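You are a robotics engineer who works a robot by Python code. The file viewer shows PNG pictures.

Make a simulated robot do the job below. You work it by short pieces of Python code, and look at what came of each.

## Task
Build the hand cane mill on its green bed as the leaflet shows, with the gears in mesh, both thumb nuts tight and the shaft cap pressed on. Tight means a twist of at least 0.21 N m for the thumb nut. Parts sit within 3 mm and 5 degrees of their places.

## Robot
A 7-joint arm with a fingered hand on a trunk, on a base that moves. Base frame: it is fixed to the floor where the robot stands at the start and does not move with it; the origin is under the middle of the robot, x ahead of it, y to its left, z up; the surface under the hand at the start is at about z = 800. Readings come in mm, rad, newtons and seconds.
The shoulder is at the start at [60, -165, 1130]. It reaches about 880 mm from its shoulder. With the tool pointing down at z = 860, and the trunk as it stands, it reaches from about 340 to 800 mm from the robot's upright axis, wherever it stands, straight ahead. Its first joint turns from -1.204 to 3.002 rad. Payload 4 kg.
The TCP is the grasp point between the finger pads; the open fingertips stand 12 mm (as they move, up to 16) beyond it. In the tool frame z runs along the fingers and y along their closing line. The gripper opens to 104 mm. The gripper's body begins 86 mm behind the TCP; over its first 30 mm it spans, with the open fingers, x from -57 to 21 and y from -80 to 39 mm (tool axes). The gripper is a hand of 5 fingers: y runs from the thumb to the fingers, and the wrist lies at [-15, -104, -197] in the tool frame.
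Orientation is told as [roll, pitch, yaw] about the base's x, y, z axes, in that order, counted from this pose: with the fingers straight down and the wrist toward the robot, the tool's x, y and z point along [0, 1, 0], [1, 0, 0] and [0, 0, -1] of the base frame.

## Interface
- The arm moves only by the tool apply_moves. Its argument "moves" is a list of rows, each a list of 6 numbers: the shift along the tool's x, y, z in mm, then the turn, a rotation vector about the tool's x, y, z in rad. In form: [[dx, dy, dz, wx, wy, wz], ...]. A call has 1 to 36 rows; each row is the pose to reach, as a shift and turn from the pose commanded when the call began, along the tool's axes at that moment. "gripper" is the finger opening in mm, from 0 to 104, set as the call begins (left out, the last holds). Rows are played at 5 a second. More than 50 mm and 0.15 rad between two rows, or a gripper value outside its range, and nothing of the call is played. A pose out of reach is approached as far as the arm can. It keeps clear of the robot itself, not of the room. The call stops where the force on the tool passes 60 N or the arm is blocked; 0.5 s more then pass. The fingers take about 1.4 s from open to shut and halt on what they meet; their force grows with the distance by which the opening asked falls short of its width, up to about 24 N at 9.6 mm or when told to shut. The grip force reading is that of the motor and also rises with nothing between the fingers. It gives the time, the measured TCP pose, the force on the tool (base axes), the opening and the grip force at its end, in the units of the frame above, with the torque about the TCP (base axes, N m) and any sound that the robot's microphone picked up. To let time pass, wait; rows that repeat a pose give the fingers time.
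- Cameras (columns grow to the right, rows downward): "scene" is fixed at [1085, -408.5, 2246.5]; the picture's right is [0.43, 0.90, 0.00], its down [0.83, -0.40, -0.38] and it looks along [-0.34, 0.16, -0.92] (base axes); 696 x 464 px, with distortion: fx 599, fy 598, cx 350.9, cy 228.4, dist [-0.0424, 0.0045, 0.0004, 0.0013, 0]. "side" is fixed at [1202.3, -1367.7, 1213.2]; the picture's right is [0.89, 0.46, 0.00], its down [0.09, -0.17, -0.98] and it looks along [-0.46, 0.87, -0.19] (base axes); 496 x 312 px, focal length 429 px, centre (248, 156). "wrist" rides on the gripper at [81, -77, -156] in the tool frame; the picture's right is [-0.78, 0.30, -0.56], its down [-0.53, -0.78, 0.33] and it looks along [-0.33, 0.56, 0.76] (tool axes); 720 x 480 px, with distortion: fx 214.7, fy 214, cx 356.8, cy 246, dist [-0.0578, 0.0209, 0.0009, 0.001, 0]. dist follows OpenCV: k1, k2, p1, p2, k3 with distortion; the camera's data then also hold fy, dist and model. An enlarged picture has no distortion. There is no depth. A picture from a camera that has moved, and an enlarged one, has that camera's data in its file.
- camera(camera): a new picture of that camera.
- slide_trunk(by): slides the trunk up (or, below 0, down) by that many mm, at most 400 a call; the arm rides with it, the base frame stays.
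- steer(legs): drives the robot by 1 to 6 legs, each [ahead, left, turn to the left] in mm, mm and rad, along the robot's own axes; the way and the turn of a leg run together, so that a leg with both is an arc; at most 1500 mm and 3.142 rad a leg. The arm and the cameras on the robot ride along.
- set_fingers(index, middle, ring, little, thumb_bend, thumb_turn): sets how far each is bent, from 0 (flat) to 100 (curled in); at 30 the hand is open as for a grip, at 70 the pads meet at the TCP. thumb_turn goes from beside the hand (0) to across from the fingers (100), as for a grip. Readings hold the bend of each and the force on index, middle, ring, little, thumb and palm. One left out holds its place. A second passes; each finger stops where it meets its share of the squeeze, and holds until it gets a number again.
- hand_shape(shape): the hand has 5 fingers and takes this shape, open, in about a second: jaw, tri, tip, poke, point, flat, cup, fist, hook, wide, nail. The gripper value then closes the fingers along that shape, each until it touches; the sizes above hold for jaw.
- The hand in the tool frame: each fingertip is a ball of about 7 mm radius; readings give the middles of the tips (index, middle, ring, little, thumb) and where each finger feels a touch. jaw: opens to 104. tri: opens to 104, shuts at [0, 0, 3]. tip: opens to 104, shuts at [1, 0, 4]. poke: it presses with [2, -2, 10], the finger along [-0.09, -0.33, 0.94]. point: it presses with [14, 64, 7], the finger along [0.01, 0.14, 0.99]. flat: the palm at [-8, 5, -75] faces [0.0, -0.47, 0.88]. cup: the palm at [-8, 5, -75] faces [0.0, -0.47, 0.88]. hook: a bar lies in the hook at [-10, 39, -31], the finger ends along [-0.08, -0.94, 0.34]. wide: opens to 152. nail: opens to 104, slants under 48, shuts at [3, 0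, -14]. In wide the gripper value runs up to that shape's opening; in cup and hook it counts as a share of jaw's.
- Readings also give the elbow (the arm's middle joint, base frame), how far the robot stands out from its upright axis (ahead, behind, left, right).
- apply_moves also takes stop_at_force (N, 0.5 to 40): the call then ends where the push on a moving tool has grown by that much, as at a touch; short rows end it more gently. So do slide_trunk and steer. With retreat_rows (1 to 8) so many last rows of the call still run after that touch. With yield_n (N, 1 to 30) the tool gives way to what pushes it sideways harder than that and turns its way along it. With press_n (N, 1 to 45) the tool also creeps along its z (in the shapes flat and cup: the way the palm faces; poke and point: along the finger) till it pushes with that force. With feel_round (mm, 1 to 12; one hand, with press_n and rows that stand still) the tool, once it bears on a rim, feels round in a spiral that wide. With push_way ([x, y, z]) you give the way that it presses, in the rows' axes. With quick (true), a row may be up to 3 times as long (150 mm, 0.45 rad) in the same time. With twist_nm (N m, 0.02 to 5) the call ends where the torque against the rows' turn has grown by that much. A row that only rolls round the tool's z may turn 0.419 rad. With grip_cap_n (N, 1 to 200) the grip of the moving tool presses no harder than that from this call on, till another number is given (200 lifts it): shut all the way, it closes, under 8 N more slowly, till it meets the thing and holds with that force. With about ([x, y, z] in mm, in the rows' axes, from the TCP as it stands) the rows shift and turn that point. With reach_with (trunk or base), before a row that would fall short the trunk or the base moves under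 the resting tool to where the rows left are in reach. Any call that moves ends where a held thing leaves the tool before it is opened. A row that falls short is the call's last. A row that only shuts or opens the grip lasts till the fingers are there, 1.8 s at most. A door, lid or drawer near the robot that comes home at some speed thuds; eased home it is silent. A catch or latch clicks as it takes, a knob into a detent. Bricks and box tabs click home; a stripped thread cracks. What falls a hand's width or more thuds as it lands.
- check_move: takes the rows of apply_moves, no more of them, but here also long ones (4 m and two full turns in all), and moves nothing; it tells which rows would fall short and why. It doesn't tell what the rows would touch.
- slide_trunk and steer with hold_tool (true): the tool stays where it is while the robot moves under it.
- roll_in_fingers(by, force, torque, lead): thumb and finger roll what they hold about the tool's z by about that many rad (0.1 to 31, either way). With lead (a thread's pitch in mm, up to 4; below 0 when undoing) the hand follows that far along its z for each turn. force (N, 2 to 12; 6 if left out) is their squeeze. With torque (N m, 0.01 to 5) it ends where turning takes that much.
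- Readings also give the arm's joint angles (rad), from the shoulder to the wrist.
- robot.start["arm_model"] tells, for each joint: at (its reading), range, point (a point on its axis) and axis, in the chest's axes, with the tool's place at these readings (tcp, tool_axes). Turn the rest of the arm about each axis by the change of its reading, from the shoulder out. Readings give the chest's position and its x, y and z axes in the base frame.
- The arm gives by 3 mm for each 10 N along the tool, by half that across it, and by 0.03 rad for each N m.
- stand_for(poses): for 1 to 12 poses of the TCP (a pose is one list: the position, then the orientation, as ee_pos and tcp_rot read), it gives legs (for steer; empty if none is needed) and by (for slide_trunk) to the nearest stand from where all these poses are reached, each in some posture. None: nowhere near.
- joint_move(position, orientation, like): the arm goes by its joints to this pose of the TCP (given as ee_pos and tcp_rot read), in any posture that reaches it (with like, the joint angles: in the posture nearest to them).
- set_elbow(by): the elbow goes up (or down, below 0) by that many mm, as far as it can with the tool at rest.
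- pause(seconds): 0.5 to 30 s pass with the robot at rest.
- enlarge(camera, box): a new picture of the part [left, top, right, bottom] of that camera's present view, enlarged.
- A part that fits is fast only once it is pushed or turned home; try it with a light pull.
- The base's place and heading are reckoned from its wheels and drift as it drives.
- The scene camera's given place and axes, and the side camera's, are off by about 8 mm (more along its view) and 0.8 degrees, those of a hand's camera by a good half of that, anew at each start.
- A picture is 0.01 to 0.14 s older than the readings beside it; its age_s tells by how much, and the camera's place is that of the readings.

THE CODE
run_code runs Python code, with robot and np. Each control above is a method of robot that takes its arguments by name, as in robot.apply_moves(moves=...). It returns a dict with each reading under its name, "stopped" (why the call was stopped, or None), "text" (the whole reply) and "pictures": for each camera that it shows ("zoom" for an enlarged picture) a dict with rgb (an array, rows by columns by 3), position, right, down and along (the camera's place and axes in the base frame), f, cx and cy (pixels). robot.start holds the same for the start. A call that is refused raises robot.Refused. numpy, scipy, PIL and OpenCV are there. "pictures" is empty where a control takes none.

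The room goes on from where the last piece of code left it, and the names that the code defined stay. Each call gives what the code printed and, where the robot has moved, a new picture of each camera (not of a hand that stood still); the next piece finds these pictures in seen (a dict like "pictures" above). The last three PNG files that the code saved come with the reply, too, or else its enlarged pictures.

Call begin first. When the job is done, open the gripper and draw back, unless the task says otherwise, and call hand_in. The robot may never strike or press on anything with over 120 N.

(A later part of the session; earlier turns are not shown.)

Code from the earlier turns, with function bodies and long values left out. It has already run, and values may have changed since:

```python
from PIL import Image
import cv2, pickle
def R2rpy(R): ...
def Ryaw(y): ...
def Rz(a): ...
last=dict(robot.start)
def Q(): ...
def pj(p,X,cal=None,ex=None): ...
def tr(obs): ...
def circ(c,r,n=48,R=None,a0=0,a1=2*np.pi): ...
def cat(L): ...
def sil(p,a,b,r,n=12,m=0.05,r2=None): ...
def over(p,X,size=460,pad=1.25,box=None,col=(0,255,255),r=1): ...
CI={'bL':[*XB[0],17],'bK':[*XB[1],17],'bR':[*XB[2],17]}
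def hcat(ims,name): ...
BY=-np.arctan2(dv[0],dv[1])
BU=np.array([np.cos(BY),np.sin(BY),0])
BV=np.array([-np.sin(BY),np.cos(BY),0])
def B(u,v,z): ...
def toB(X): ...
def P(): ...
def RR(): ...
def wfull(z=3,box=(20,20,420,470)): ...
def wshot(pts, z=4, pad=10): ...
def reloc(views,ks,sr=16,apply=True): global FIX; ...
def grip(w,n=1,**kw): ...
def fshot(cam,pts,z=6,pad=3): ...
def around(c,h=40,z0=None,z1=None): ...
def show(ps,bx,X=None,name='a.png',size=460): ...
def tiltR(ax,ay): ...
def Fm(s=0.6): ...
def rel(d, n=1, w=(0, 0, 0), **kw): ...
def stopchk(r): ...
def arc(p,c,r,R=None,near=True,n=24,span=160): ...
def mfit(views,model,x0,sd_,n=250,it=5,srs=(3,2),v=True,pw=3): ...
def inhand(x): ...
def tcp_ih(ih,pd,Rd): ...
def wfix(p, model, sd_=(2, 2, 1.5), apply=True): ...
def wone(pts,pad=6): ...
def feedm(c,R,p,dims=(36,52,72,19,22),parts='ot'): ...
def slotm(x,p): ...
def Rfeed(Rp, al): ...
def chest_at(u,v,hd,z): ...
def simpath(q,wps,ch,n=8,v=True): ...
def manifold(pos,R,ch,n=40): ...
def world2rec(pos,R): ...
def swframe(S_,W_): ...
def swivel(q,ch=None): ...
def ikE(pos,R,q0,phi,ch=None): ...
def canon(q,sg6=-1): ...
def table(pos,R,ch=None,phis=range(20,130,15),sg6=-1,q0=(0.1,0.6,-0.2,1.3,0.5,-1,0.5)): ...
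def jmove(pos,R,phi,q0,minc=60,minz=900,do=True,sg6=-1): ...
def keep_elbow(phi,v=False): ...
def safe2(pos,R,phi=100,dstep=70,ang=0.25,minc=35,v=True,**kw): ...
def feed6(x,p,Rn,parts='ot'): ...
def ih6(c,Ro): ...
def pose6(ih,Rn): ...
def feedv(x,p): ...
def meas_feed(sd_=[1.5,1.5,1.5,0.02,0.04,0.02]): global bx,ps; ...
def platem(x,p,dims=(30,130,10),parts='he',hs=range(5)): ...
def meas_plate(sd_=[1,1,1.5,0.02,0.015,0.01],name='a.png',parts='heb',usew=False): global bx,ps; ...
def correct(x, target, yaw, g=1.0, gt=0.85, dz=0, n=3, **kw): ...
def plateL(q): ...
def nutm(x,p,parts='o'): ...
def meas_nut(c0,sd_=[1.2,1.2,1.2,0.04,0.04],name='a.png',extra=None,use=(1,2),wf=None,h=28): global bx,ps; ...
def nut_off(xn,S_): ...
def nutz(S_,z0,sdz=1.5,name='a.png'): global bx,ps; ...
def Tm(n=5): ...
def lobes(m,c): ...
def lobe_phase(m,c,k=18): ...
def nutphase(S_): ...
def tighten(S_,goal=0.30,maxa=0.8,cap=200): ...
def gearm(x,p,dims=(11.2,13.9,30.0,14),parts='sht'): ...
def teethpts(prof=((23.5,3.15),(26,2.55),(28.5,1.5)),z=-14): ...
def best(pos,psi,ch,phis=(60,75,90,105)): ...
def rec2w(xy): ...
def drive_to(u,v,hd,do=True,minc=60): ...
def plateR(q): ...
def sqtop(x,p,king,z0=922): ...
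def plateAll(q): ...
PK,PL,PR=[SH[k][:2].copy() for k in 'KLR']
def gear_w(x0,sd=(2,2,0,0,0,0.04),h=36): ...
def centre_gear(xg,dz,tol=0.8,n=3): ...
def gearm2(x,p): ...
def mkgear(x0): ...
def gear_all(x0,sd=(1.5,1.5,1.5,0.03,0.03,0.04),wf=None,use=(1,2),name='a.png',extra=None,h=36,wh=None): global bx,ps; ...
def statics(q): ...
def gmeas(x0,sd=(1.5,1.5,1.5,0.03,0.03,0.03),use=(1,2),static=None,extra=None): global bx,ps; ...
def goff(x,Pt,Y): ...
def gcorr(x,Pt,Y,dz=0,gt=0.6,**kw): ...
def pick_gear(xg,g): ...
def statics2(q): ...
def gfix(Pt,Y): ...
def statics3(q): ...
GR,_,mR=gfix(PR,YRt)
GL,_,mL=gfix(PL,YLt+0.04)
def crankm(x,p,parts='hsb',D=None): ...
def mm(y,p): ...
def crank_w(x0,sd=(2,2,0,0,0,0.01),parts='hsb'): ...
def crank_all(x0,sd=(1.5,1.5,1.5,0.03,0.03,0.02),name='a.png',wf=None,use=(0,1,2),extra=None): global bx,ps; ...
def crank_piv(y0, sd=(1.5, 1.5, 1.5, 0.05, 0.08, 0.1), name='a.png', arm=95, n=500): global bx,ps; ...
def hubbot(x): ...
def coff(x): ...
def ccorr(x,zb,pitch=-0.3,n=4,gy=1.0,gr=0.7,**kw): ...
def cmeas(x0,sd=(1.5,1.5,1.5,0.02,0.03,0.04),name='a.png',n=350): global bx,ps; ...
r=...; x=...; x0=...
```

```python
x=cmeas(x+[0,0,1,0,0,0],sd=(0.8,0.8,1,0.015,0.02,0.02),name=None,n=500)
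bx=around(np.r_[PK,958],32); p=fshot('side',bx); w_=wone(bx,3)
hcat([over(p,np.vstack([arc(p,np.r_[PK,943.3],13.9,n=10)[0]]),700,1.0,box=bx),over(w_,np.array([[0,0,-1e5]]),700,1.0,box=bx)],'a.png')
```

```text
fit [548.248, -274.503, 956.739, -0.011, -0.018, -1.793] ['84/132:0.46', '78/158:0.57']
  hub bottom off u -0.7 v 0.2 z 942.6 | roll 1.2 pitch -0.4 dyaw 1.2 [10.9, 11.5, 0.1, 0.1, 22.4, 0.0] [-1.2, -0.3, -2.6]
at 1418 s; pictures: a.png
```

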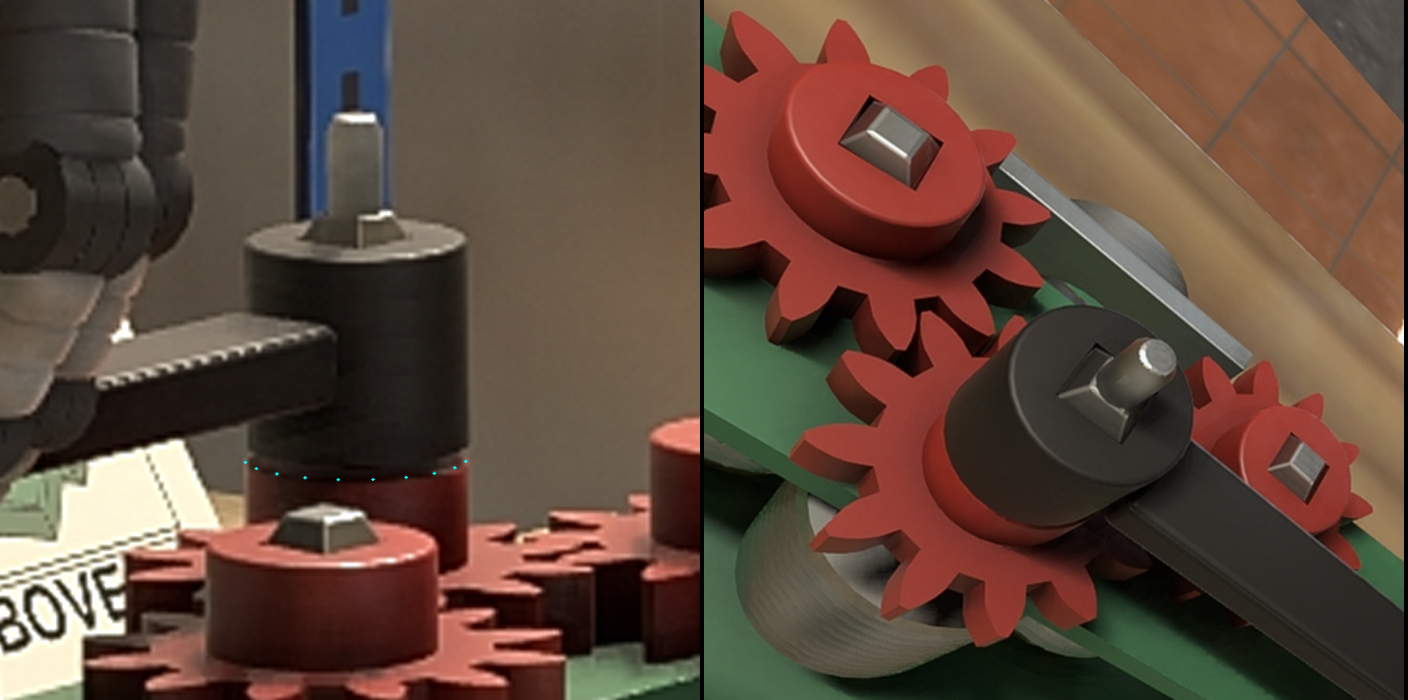

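```python
def hubz(z0=970.5,name='a.png'):
    bx=around(np.r_[PK,960],30); p=fshot('side',bx); s=fshot('scene',bx)
    def md(y,q):
        R=tiltR(y[3],y[4]); c=np.array(y[:3]); a=R[:,2]
        if q['cam']=='side': return cat([arc(q,c,13.7,R,False,16,150),arc(q,c-a*0.3,13.7,R,True,16,150),sil(q,c-a*2,c-a*24,13.9,10)])
        return circ(c,13.8,32,R)
    y=mfit([p,s],md,np.r_[PK,z0,0,0],(0.6,0.6,1.5,0.02,0.02),n=250,it=6)
    print('  hub top z %.2f'%y[2],'off',(y[:2]-PK).round(1),'tilt u,v',np.degrees([np.r_[y[3:5],0]@BU,np.r_[y[3:5],0]@BV]).round(1))
    if name: hcat([over(q,np.vstack([md(y,q)[0],arc(q,np.r_[PK,943.3],13.9,n=10)[0]]),700,1.0,box=bx) for q in (p,s)],name)
    return y
y=hubz(name=None)
x=cmeas(np.r_[y[:3],0.012,0,x[5]],sd=(0.5,0.5,0.5,0.01,0.01,0.01),name=None)
bn=np.array([-np.sin(x[5]),np.cos(x[5]),0])
r=rel([0,0,-0.8],4,-bn*np.radians(1.5),stop_at_force=4); print(r['stopped'],Fm())
y=hubz(969.8)
```

```text
fit [570.409, -179.968, 970.962, 0.004, -0.006] ['43/52:0.27', '30/32:0.51']
  hub top z 970.96 off [-0.1  0.4] tilt u,v [ 0.3 -0.3]
fit [548.496, -274.477, 957.384, 0.011, -0.001, -1.799] ['88/132:0.25', '102/158:0.33']
  hub bottom off u -0.2 v 0.5 z 944.9 | roll -0.1 pitch 0.6 dyaw 0.8 [10.9, 11.5, 0.1, 0.1, 22.4, 0.0] [-1.2, -0.3, -2.6]
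None [-0.42 -1.1  -2.91]
fit [570.13, -179.677, 969.311, -0.0, -0.008] ['42/52:0.28', '30/32:0.50']
  hub top z 969.31 off [-0.4  0.7] tilt u,v [ 0.1 -0.4]
at 1420 s; pictures: scene, wrist, side, a.png
```

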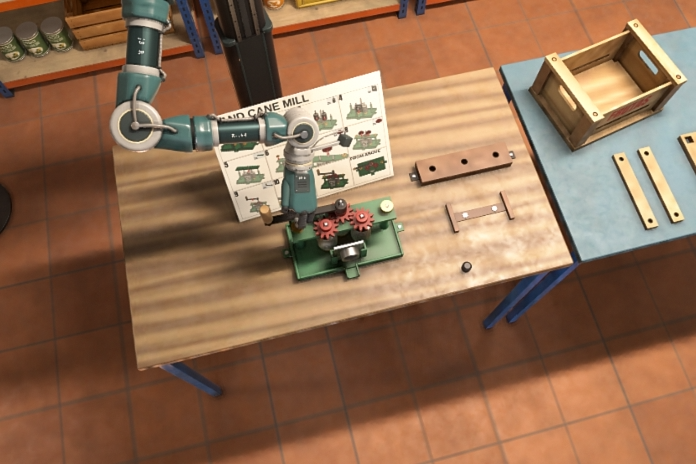

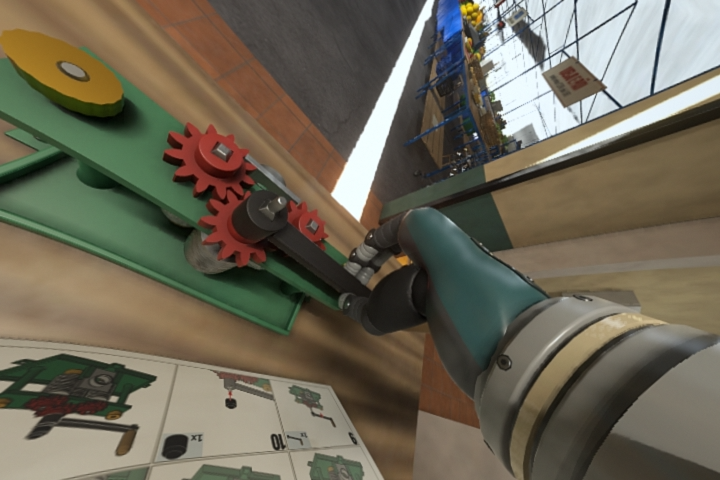

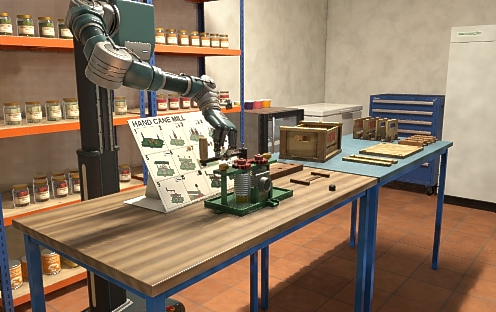

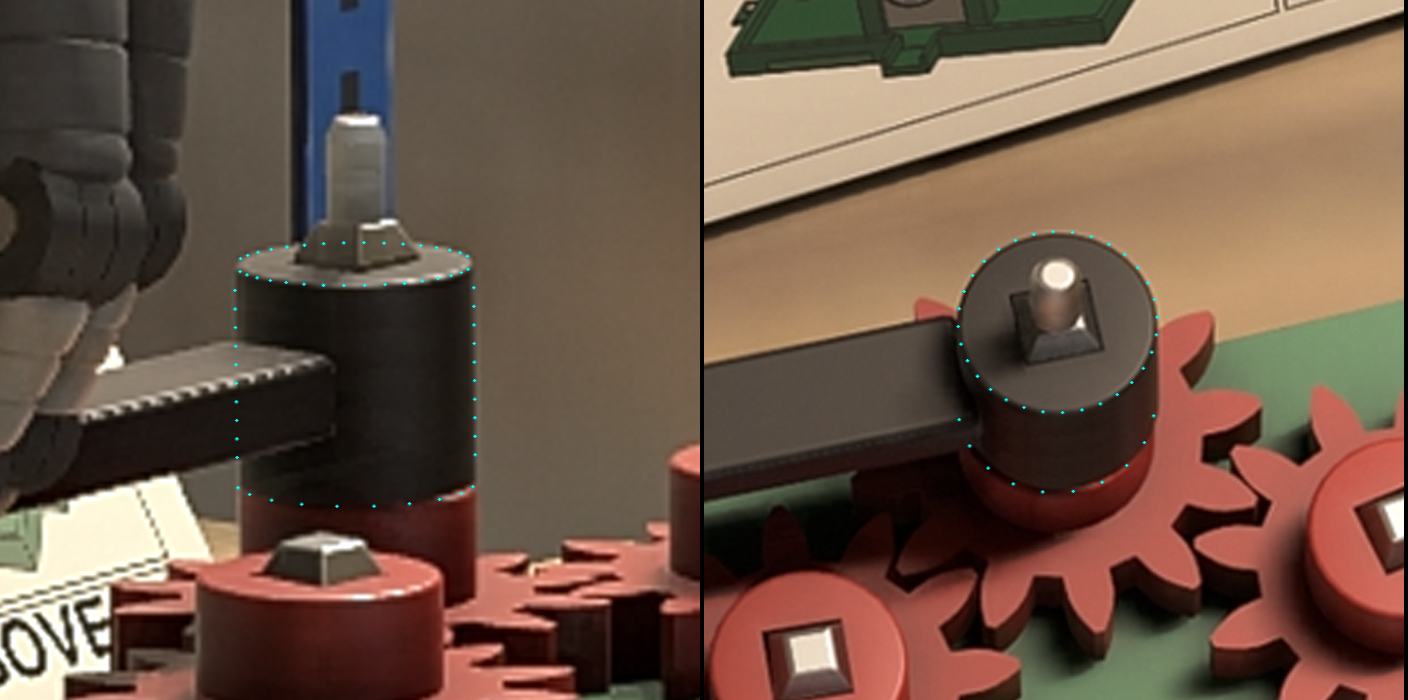

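```python
tot=0
for i in range(6):
    r=rel([0,0,-1.3],2,stop_at_force=3); tot+=1.3; F=Fm(0.7); print(round(tot,1),F,last['finger forces'],r['stopped'])
    if F[2]>-0.7 or r['stopped']: break
y=hubz(969.6,name=None)
x=cmeas(np.r_[y[:3],0.04,0,x[5]],sd=(0.5,0.5,0.5,0.015,0.015,0.015))
```

```text
1.3 [-0.19 -1.7  -3.17] [10.4, 12.7, 0.0, 0.1, 23.1, 0.0] None
2.6 [-1.63 -0.2  -1.13] [8.5, 12.1, 0.0, 0.1, 22.5, 0.1] None
3.9 [-0.23 -2.88 -0.38] [8.4, 15.1, 0.0, 0.1, 22.2, 0.2] stopped in row 2: the force on the tool changed by as much as was asked; the commanded pose now lies on the row's line, as far along as the tool got
fit [570.487, -179.782, 969.572, 0.022, -0.01] ['46/52:0.35', '31/32:0.50']
  hub top z 969.57 off [-0.1  0.6] tilt u,v [ 1.3 -0.3]
fit [547.511, -273.316, 952.479, 0.046, -0.001, -1.81] ['96/132:0.46', '109/158:0.50']
  hub bottom off u -0.4 v 1.8 z 943.4 | roll -0.5 pitch 2.6 dyaw 0.2 [8.4, 15.1, 0.0, 0.1, 22.2, 0.2] [-0.3, -4.0, -1.0]
at 1425 s; pictures: scene, wrist, side, a.png
```

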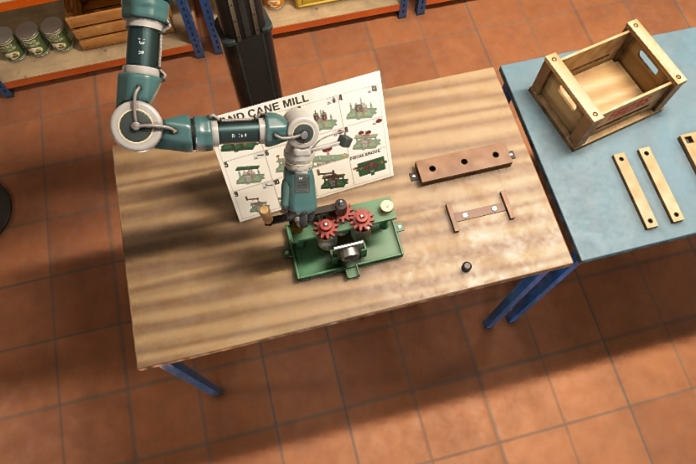

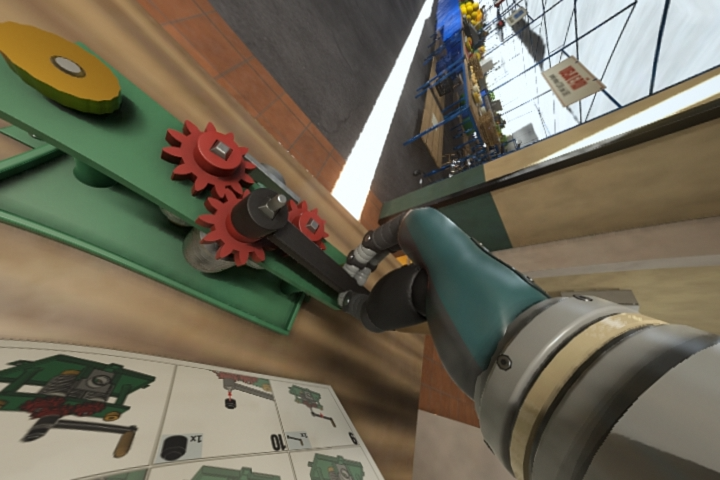

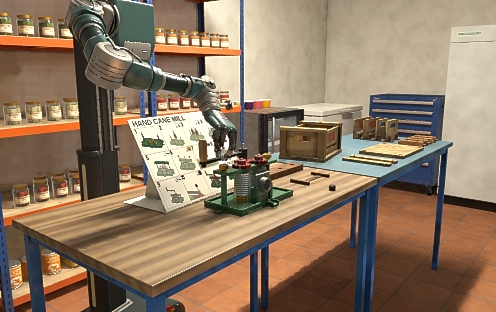

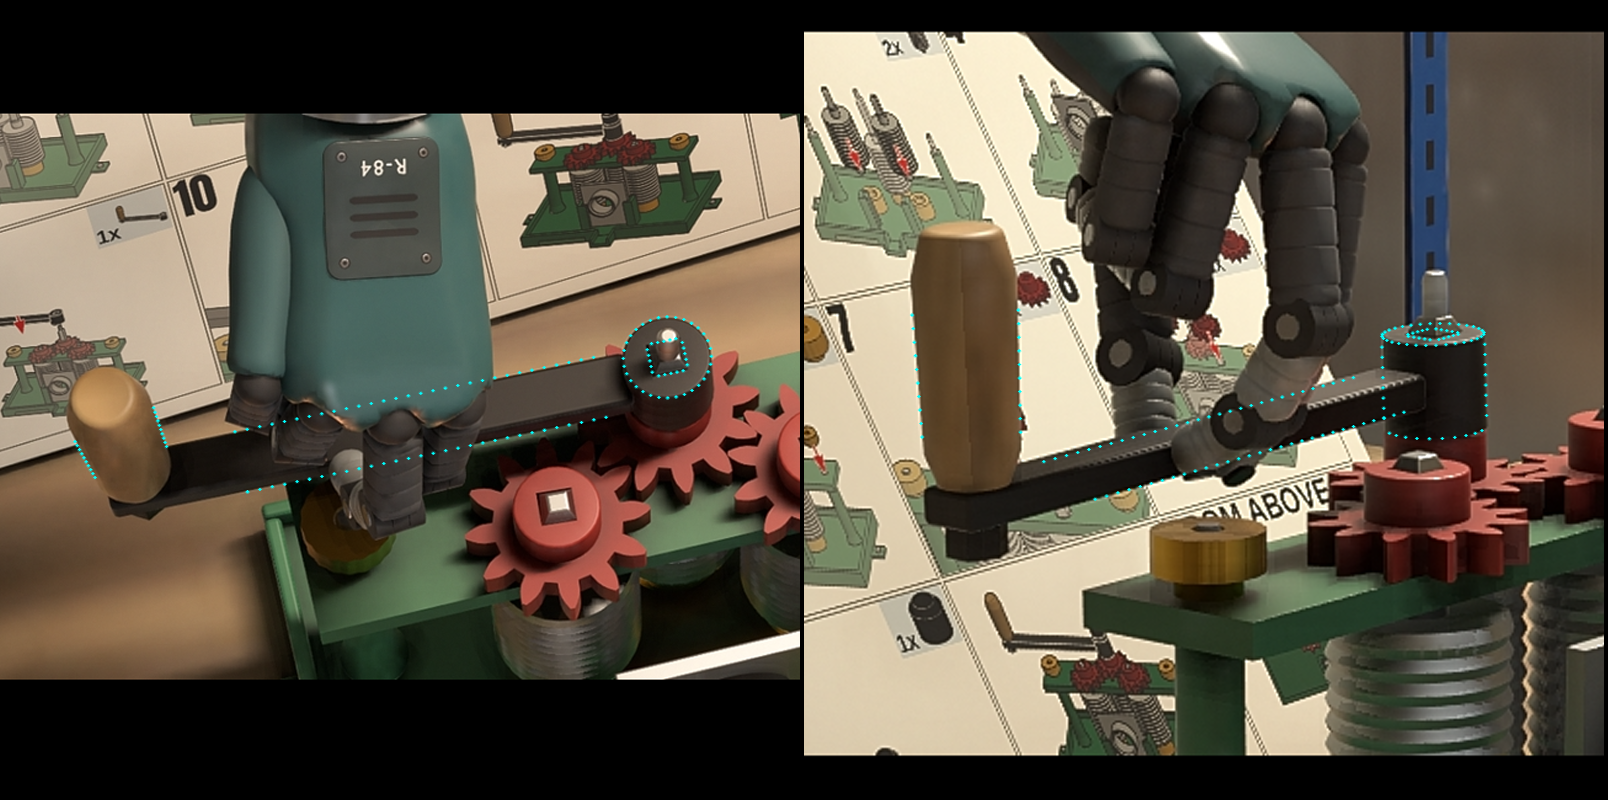

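```python
rel(-BV*0.8+[0,0,-0.4],2); print(Fm(0.7))
grip(9,2); grip(14,2); grip(20,1); grip(34,2); print(Fm(),last['finger forces'])
tz=-RR()[:,2]
stopchk(rel(tz*25,5,stop_at_force=2.5)); stopchk(rel(tz*70,5,stop_at_force=4))
safe2(B(30,-60,1075),Ryaw(BY+np.radians(20)),phi=90,v=False)
y=hubz(969.6,name='b.png')
x=cmeas(np.r_[y[:3],0.05,0,x[5]],sd=(0.5,0.5,0.5,0.015,0.015,0.02))
```

```text
[ 0.18 -2.9  -0.81]
[-0.11  0.07  0.16] [0.1, 0.0, 0.0, 0.1, 0.1, 0.1]
fit [570.492, -180.563, 969.723, 0.022, -0.013] ['43/52:0.31', '30/32:0.50']
  hub top z 969.72 off [-0.1 -0.2] tilt u,v [ 1.4 -0.5]
fit [546.497, -274.097, 953.443, 0.038, -0.005, -1.821] ['81/132:0.34', '109/158:0.38']
  hub bottom off u -0.1 v 0.7 z 943.7 | roll -0.3 pitch 2.2 dyaw -0.4 [0.0, 0.1, 0.1, 0.1, 0.0, 0.0] [0.8, 0.4, 0.2]
at 1439 s; pictures: scene, wrist, side, b.png, a.png
```

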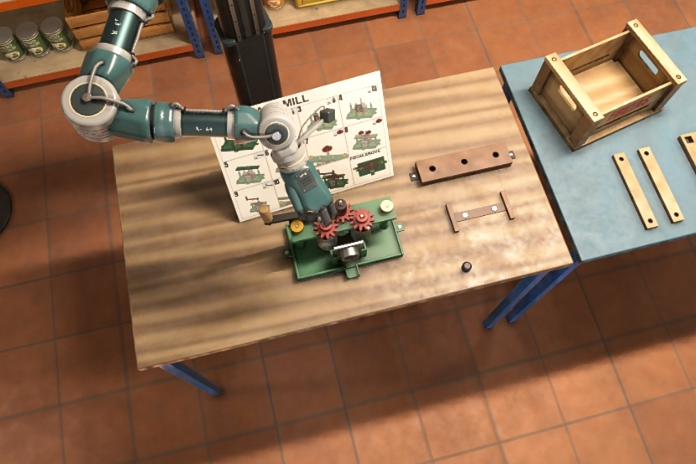

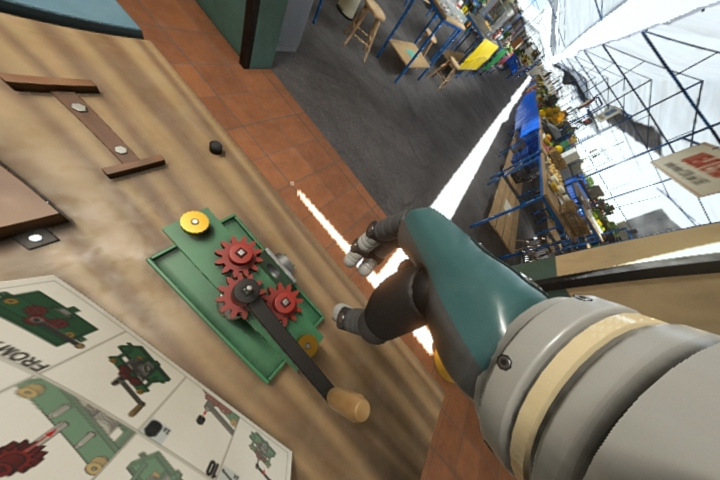

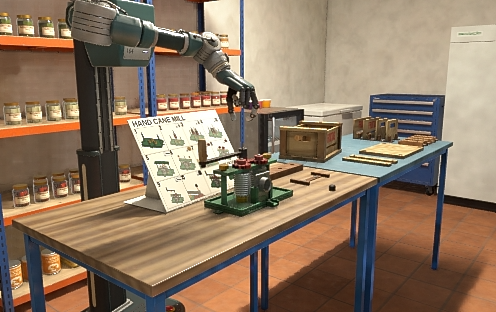

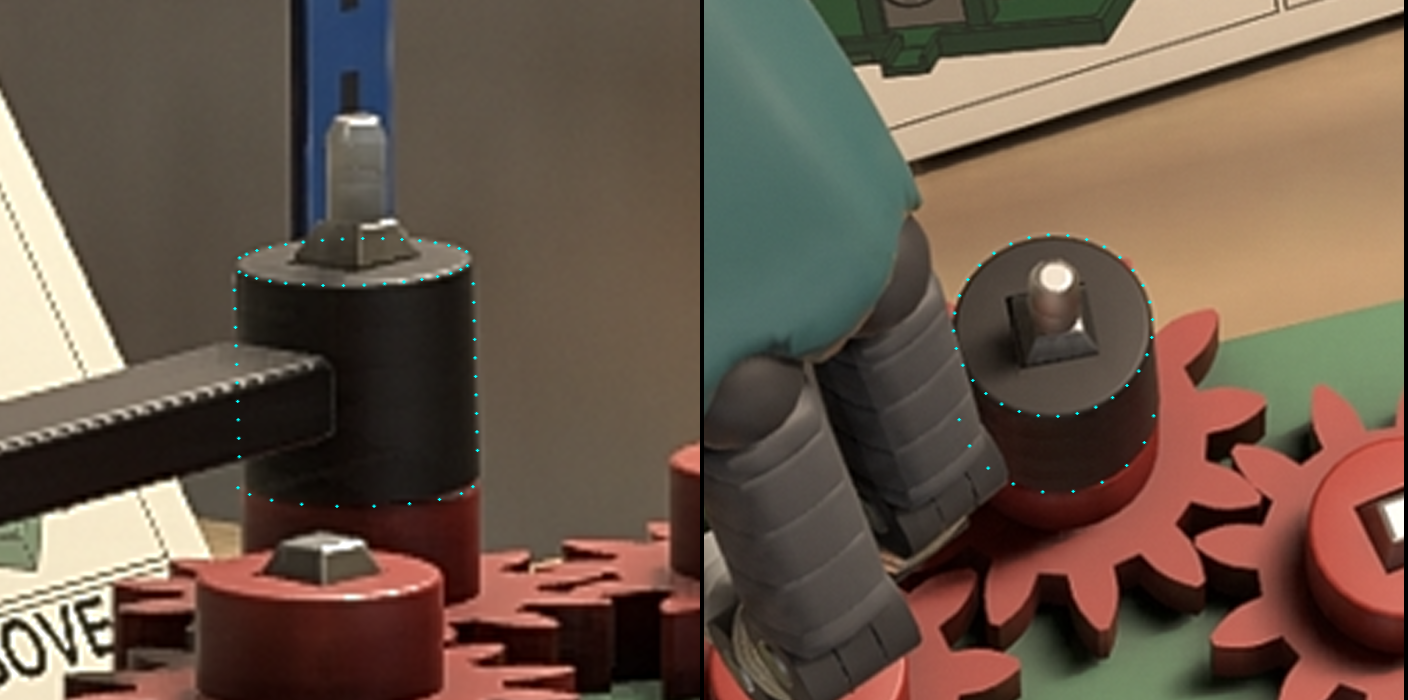

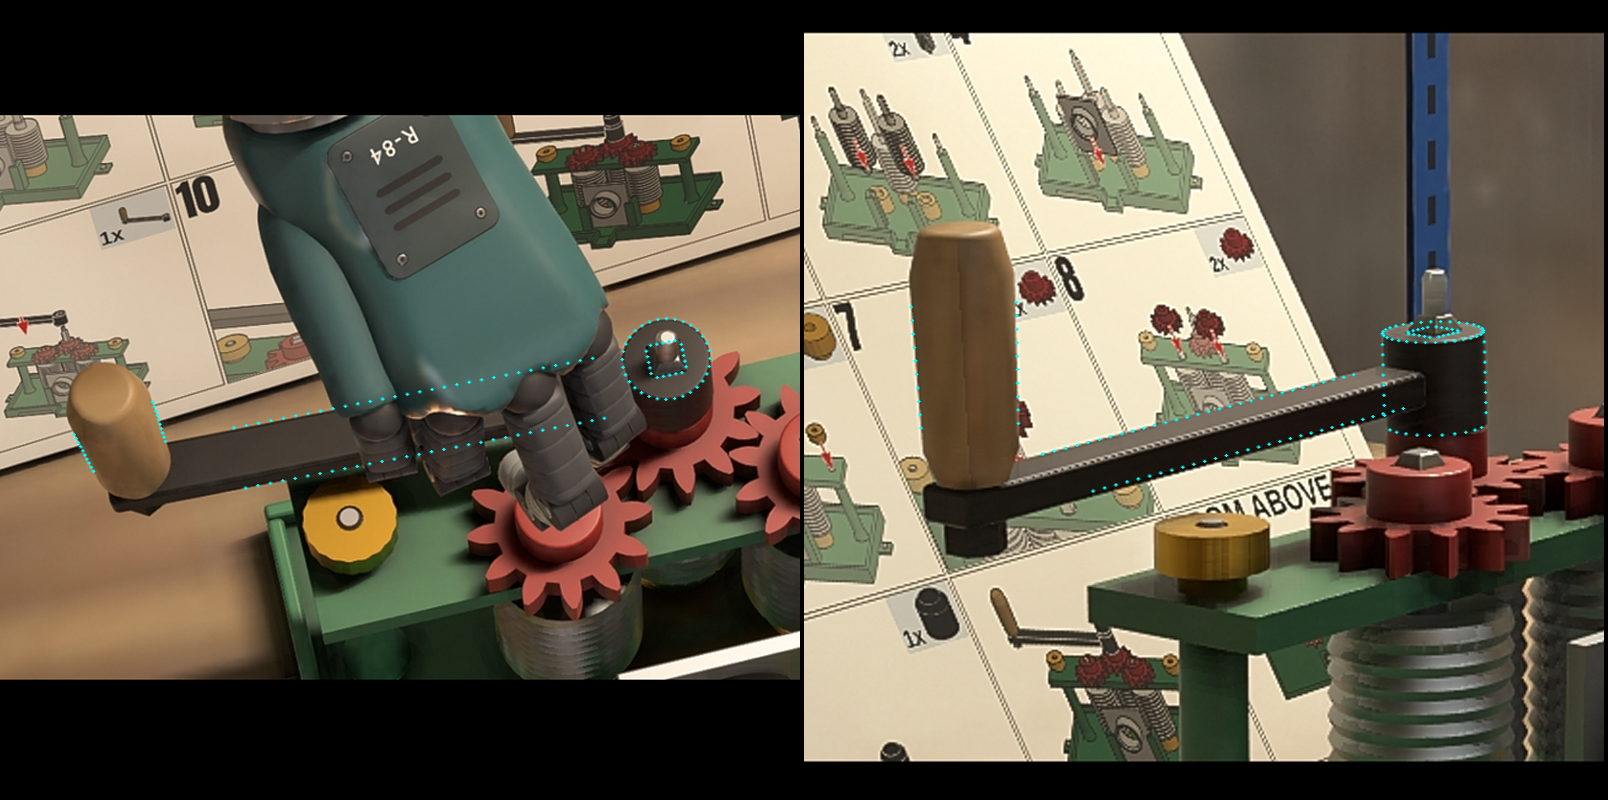

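```python
XCR=x.copy()
c0=np.array([795,58,812.]); bx=around(c0,25); ps=[fshot('scene',bx),fshot('side',bx)]
show(ps,bx,None,'a.png',600)
lf0=np.array([B(-250,-257,1065),B(-282,160,1065),B(-135,175,803),B(-100,-246,805)])
def lp(a,b): return (lf0[0]*(1-a)+lf0[1]*a)*(1-b)+(lf0[3]*(1-a)+lf0[2]*a)*b
m=wone(np.array([lp(0.25,0.7),lp(0.78,0.7),lp(0.25,1),lp(0.78,1)]),0)
def unwarp(m,a0,a1,b0,b1,W=1500):
    H=int(W*(b1-b0)*300/((a1-a0)*420)); aa,bb=np.meshgrid(np.linspace(a0,a1,W),np.linspace(b0,b1,H))
    X=(lf0[0]*(1-aa[...,None])+lf0[1]*aa[...,None])*(1-bb[...,None])+(lf0[3]*(1-aa[...,None])+lf0[2]*aa[...,None])*bb[...,None]
    uv=pj(m,X.reshape(-1,3)).reshape(H,W,2).astype(np.float32); return cv2.remap(m['rgb'],uv[...,0],uv[...,1],cv2.INTER_CUBIC)
m=wshot(np.array([lp(0.25,0.7),lp(0.78,0.7),lp(0.25,1),lp(0.78,1)]),6,2)
Image.fromarray(unwarp(m,0.25,0.78,0.69,1.0)).save('b.png')
```

```text
at 1439 s; pictures: a.png, b.png
```

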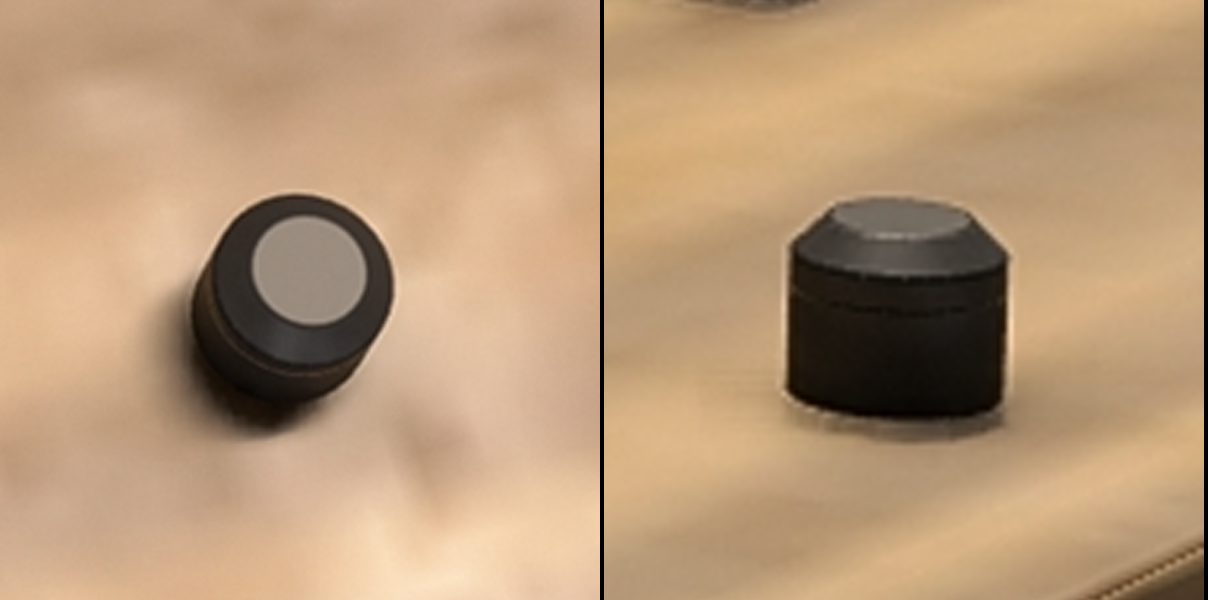

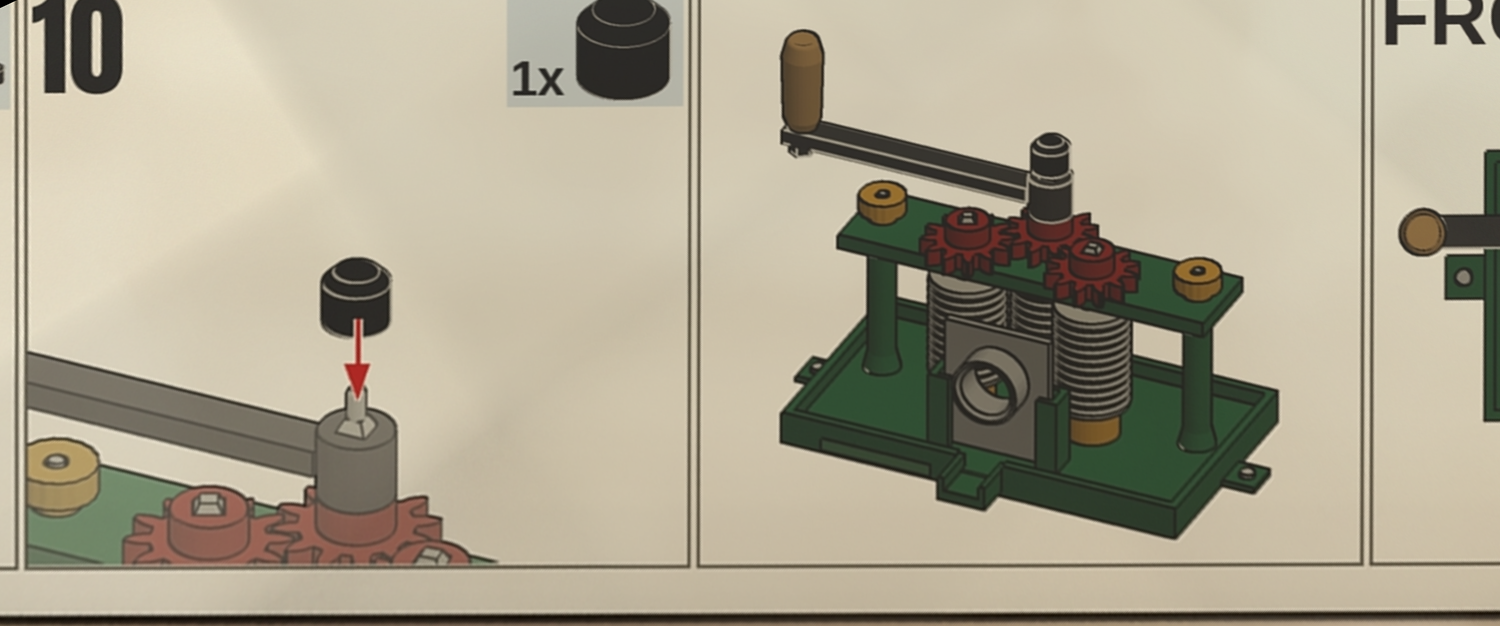

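```python
def capm(x,p,D=None):
    r,rt,hc,H=D if D is not None else KD
    c=np.array(x[:3]); R=tiltR(x[3],x[4]) if len(x)>3 else np.eye(3); a=R[:,2]     # c: top centre
    L=[circ(c,rt,20,R)]
    if p['cam']=='side': L+=[sil(p,c-a*(hc+1),c-a*(H-1),r,12),arc(p,c-a*H,r,R,n=14,span=140),arc(p,c-a*hc,r,R,n=12,span=140),sil(p,c-a*0.5,c-a*(hc-0.5),rt+0.5*(r-rt)/hc,5,r2=r-0.5*(r-rt)/hc)]
    else: L+=[circ(c-a*hc,r,30,R),arc(p,c-a*H,r,R,n=14,span=150)]
    return cat(L)
ct=tr([(ps[0],None)]) if False else None
y=mfit(ps,lambda y,p:capm(y[:3],p,y[3:]),np.r_[795,58,820.3,12,7.5,4,20],(1.5,1.5,1,0.5,0.5,0.6,1),n=400,it=7); KD=tuple(y[3:]); CAP=y[:3].copy(); print(toB(CAP),KD)
show(ps,bx,lambda p:capm(CAP,p)[0],'a.png',600)
for st in [(-440,70,0.2,1374),(-450,120,0.0,1374),(-450,170,0.0,1330),(-460,60,0.0,1374)]:
    ch=chest_at(*st); print('STAND',st)
    for psi in (30,60):
        print(' cap',psi,best(CAP-[0,0,8],psi,ch)); print(' pin',psi,best(np.r_[PK,995],psi,ch))
```

```text
fit [793.776, 59.026, 820.635, 11.812, 7.5, 3.657, 20.098] ['55/64:0.22', '73/80:0.15']
[155.56 278.74 820.63] (np.float64(11.8122378173347), np.float64(7.499939711574501), np.float64(3.6569792432872616), np.float64(20.098143428826184))
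STAND (-440, 70, 0.2, 1374)
 cap 30 sw60 m0.68 cl111 e0 q2 0.28 | sw75 m0.71 cl137 e0 q2 0.31 | sw90 m0.72 cl161 e0 q2 0.31 | sw105 m0.61 cl181 e0 q2 0.28
 pin 30 sw60 m0.16 cl42 e0 q2 0.81 | sw75 m0.16 cl90 e0 q2 1.04 | sw90 m0.16 cl138 e0 q2 1.27 | sw105 m0.16 cl138 e0 q2 1.45
 cap 60 sw60 m0.69 cl119 e0 q2 0.29 | sw75 m0.73 cl141 e0 q2 0.33 | sw90 m0.74 cl161 e0 q2 0.34 | sw105 m0.67 cl179 e0 q2 0.32
 pin 60 sw60 m0.29 cl41 e0 q2 0.81 | sw75 m0.29 cl95 e0 q2 1.04 | sw90 m0.29 cl133 e0 q2 1.26 | sw105 m0.29 cl133 e0 q2 1.48
STAND (-450, 120, 0.0, 1374)
 cap 30 sw60 m0.56 cl93 e0 q2 0.16 | sw75 m0.58 cl119 e0 q2 0.18 | sw90 m0.58 cl142 e0 q2 0.17 | sw105 m0.54 cl163 e0 q2 0.14
 pin 30 sw60 m0.27 cl45 e0 q2 0.87 | sw75 m0.27 cl86 e0 q2 1.09 | sw90 m0.27 cl129 e0 q2 1.28 | sw105 m0.27 cl138 e0 q2 1.35
 cap 60 sw60 m0.54 cl106 e0 q2 0.14 | sw75 m0.56 cl125 e0 q2 0.16 | sw90 m0.56 cl142 e0 q2 0.16 | sw105 m0.54 cl159 e0 q2 0.14
 pin 60 sw60 m0.41 cl43 e0 q2 0.87 | sw75 m0.41 cl89 e0 q2 1.09 | sw90 m0.41 cl133 e0 q2 1.29 | sw105 m0.41 cl133 e0 q2 1.37
STAND (-450, 170, 0.0, 1330)
 cap 30 sw60 m0.75 cl61 e0 q2 0.35 | sw75 m0.79 cl92 e0 q2 0.39 | sw90 m0.79 cl121 e0 q2 0.39 | sw105 m0.60 cl145 e0 q2 0.35
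 pin 30 sw60 m0.22 cl26 e0 q2 0.88 | sw75 m0.22 cl67 e0 q2 1.11 | sw90 m0.22 cl111 e0 q2 1.34 | sw105 m0.22 cl138 e0 q2 1.56
 cap 60 sw60 m0.74 cl70 e0 q2 0.34 | sw75 m0.79 cl96 e0 q2 0.39 | sw90 m0.80 cl121 e0 q2 0.40 | sw105 m0.65 cl143 e0 q2 0.37
 pin 60 sw60 m0.39 cl23 e0 q2 0.91 | sw75 m0.39 cl69 e0 q2 1.13 | sw90 m0.39 cl118 e0 q2 1.35 | sw105 m-0.64 cl133 e0 q2 1.60
STAND (-460, 60, 0.0, 1374)
 cap 30 sw60 m0.33 cl101 e0 q2 -0.07 | sw75 m0.34 cl116 e0 q2 -0.06 | sw90 m0.33 cl130 e0 q2 -0.07 | sw105 m0.31 cl143 e0 q2 -0.09
 pin 30 sw60 m0.29 cl43 e0 q2 0.88 | sw75 m0.29 cl95 e0 q2 1.05 | sw90 m0.29 cl138 e0 q2 1.16 | sw105 m0.29 cl138 e0 q2 1.13
 cap 60 sw60 m0.09 cl124 e2 q2 -0.20 | sw75 m0.09 cl124 e2 q2 -0.20 | sw90 m0.09 cl124 e2 q2 -0.20 | sw105 m0.09 cl124 e2 q2 -0.19
 pin 60 sw60 m0.42 cl47 e0 q2 0.87 | sw75 m0.42 cl101 e0 q2 1.06 | sw90 m0.42 cl133 e0 q2 1.19 | sw105 m0.42 cl133 e0 q2 1.19
at 1439 s; pictures: a.png
```

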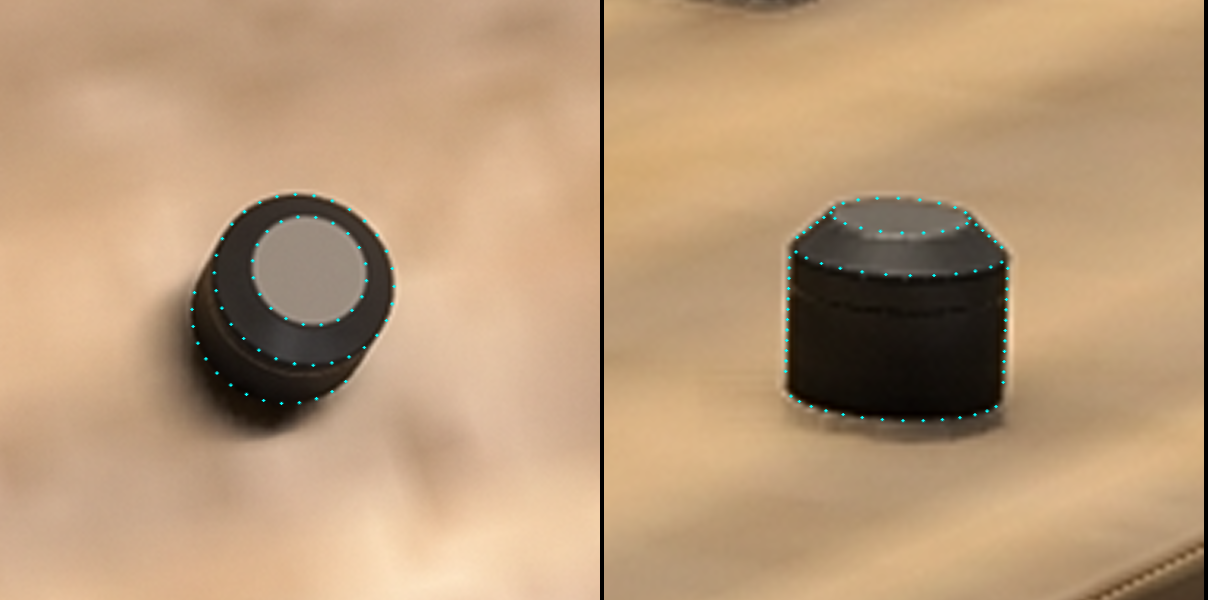

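```python
grip(40,1)
drive_to(-445,72,0.2)
print(toB(P()).round(),Q(),swivel(Q()))
CI['gL']=np.r_[GL[:3],13.8]; CI['gR']=np.r_[GR[:3],13.8]; CI['ch']=np.r_[XCR[:3],13.8]; CI['cap']=np.r_[CAP,7.5]
Rk=Ryaw(BY+np.radians(45))
safe2(B(130,200,1000),Rk,phi=90)
w=wfull(3,(20,100,420,470))
Image.fromarray(w['rgb']).save('a.png')
x=reloc([w],['nL','nR','gL','gR','ch','cap'],sr=20,apply=False)
```

```text
[[218, 27, -57, 1075], [220, 40, -31, 1075], [215, 54, -5, 1075], [213, 67, 21, 1075], [215, 80, 46, 1075], [217, 94, 72, 1075], [220, 107, 98, 1075], [223, 121, 124, 1075], [223, 121, 124, 1075], [224, 118, 147, 1075], [226, 115, 170, 1075], [227, 110, 193, 1075], [228, 105, 215, 1075], [230, 98, 238, 1075]]
[[127.87513832932119, 158.9495997625193, 0.0], [0.0, 0.0, 0.20421134347953157]]
t 1442.8 pos [733.1, 22.8, 1075.8] rot [0.0, 0.001, 0.346] F [0.2, 0.1, -0.7] T [0.02, 0.0, -0.01] w 39.0 gf 0.0 stop None robot x, y, heading [162.8, -26.4, 0.196]
[ 103.  233. 1074.] [ 1.39  0.73 -1.65  1.89  0.77 -1.13  1.21] 91.04813316852604
at [ 753.   -13.  1000.7] [ 0.   -0.    0.58] q [ 1.29  0.81 -1.71  1.73  0.81 -0.77  0.87] F [-0.9, 0.2, 0.2] clear 220 margin 0.78 sw 95 chest z 1373.3
reloc dx dy dth(mrad) dz [-0.4   0.05  0.11 -0.  ] [('cap', 0.0)]
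at 1445 s; pictures: scene, wrist, side, a.png
```

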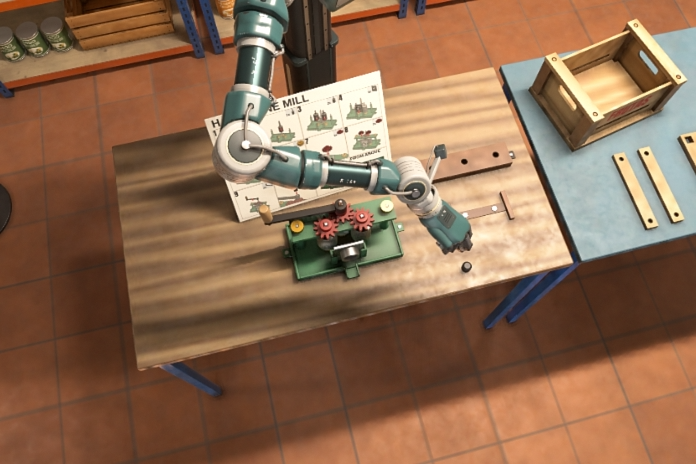

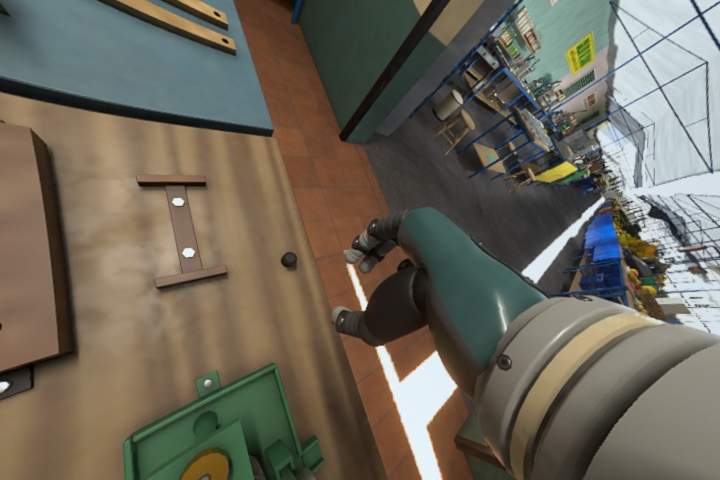

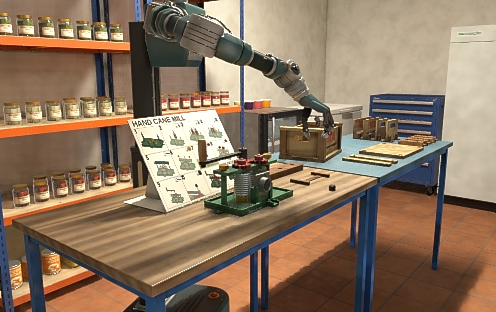

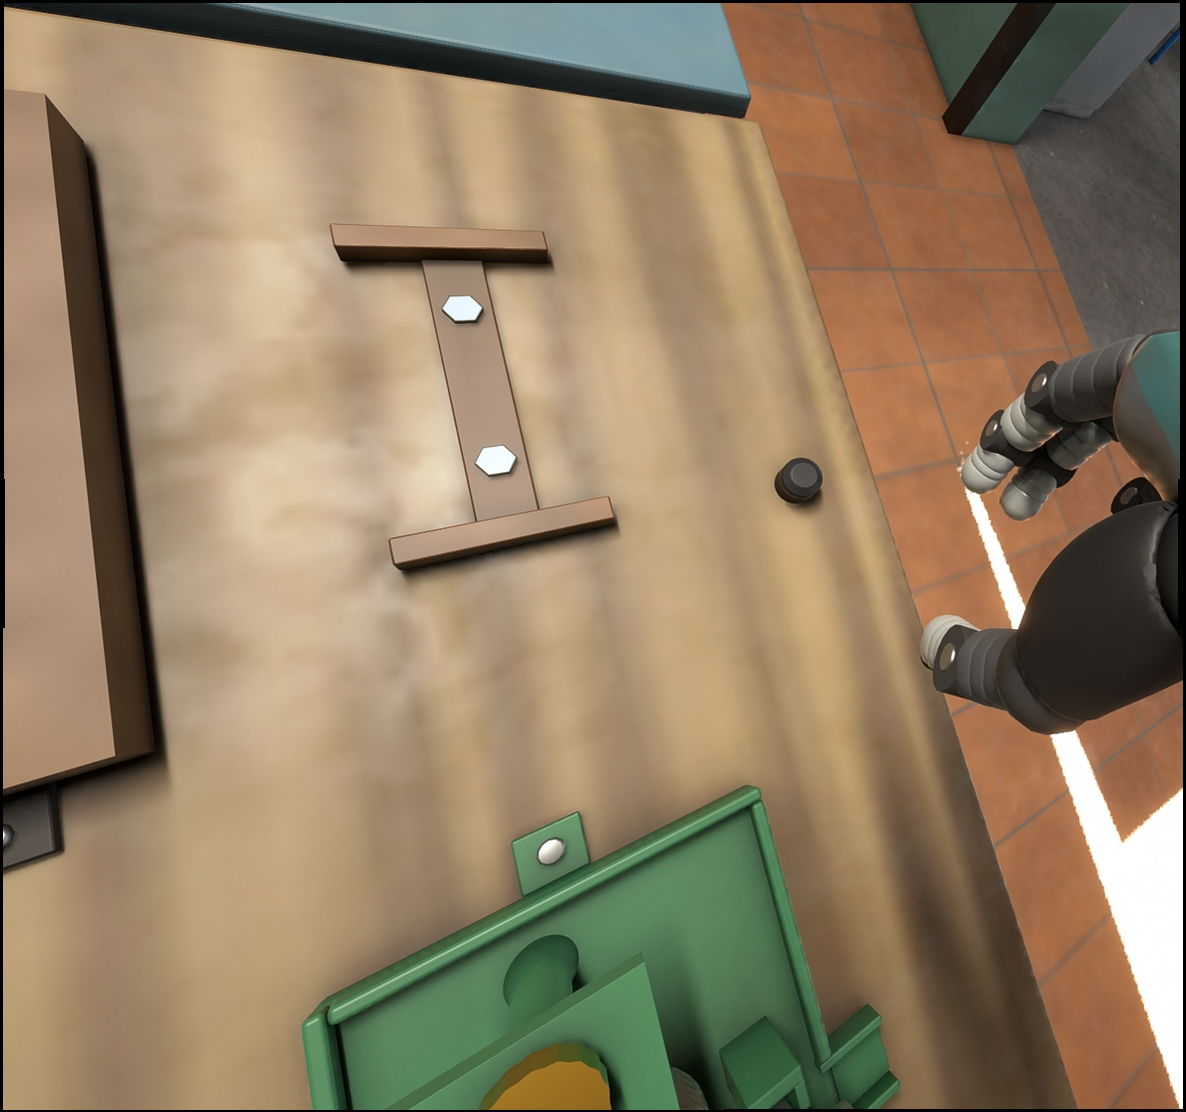

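```python
grip(38,1)
safe2(CAP+[0,0,25],Rk,phi=85)
def cap_w(c0,sd=(2,2,0)):
    m=wone(around(c0-np.array([0,0,10]),20),3); return mfit([m],capm,c0,sd,n=150,it=5),m
cw,m=cap_w(CAP); print(cw-CAP)
tg=lambda c: np.r_[c[:2],814.0]-RR()@np.array([0.3,1.5,0])
stopchk(rel(tg(cw)+[0,0,12]-P(),3,stop_at_force=2.5))
c2,m=cap_w(cw,(1.5,1.5,0)); cw=(cw+c2)/2
stopchk(rel(tg(cw)-P(),6,stop_at_force=2.5))
c2,m=cap_w(cw,(1.5,1.5,0)); print('in tool',RR().T@(c2-P()),RR().T@(cw-P()),Fm())
bx=around(CAP-[0,0,5],32); ps=[fshot('side',bx),wone(bx)]
tp=np.array([P()+RR()@np.array(last['fingertips'][i]) for i in (0,1,4)])
show(ps,bx,lambda p:np.vstack([tp,capm(CAP if p['cam']=='side' else c2,p)[0]]),size=650)
```

```text
at [794.5  58.1 845.8] [-0.   -0.    0.58] q [ 0.94  0.41 -1.51  1.1   0.68 -0.57  0.68] F [-0.8, 0.3, -1.2] clear 163 margin 0.81 sw 82 chest z 1377.0
fit [793.693, 58.112, 820.635] ['43/64:0.45']
[-0.08 -0.91  0.  ]
fit [793.137, 59.125, 820.635] ['38/64:0.49']
fit [792.761, 58.605, 820.635] ['44/64:0.53']
in tool [-1.11  3.54 -5.71] [-1.46  4.09 -5.71] [-0.53 -0.05  0.09]
at 1455 s; pictures: scene, wrist, side, a.png
```

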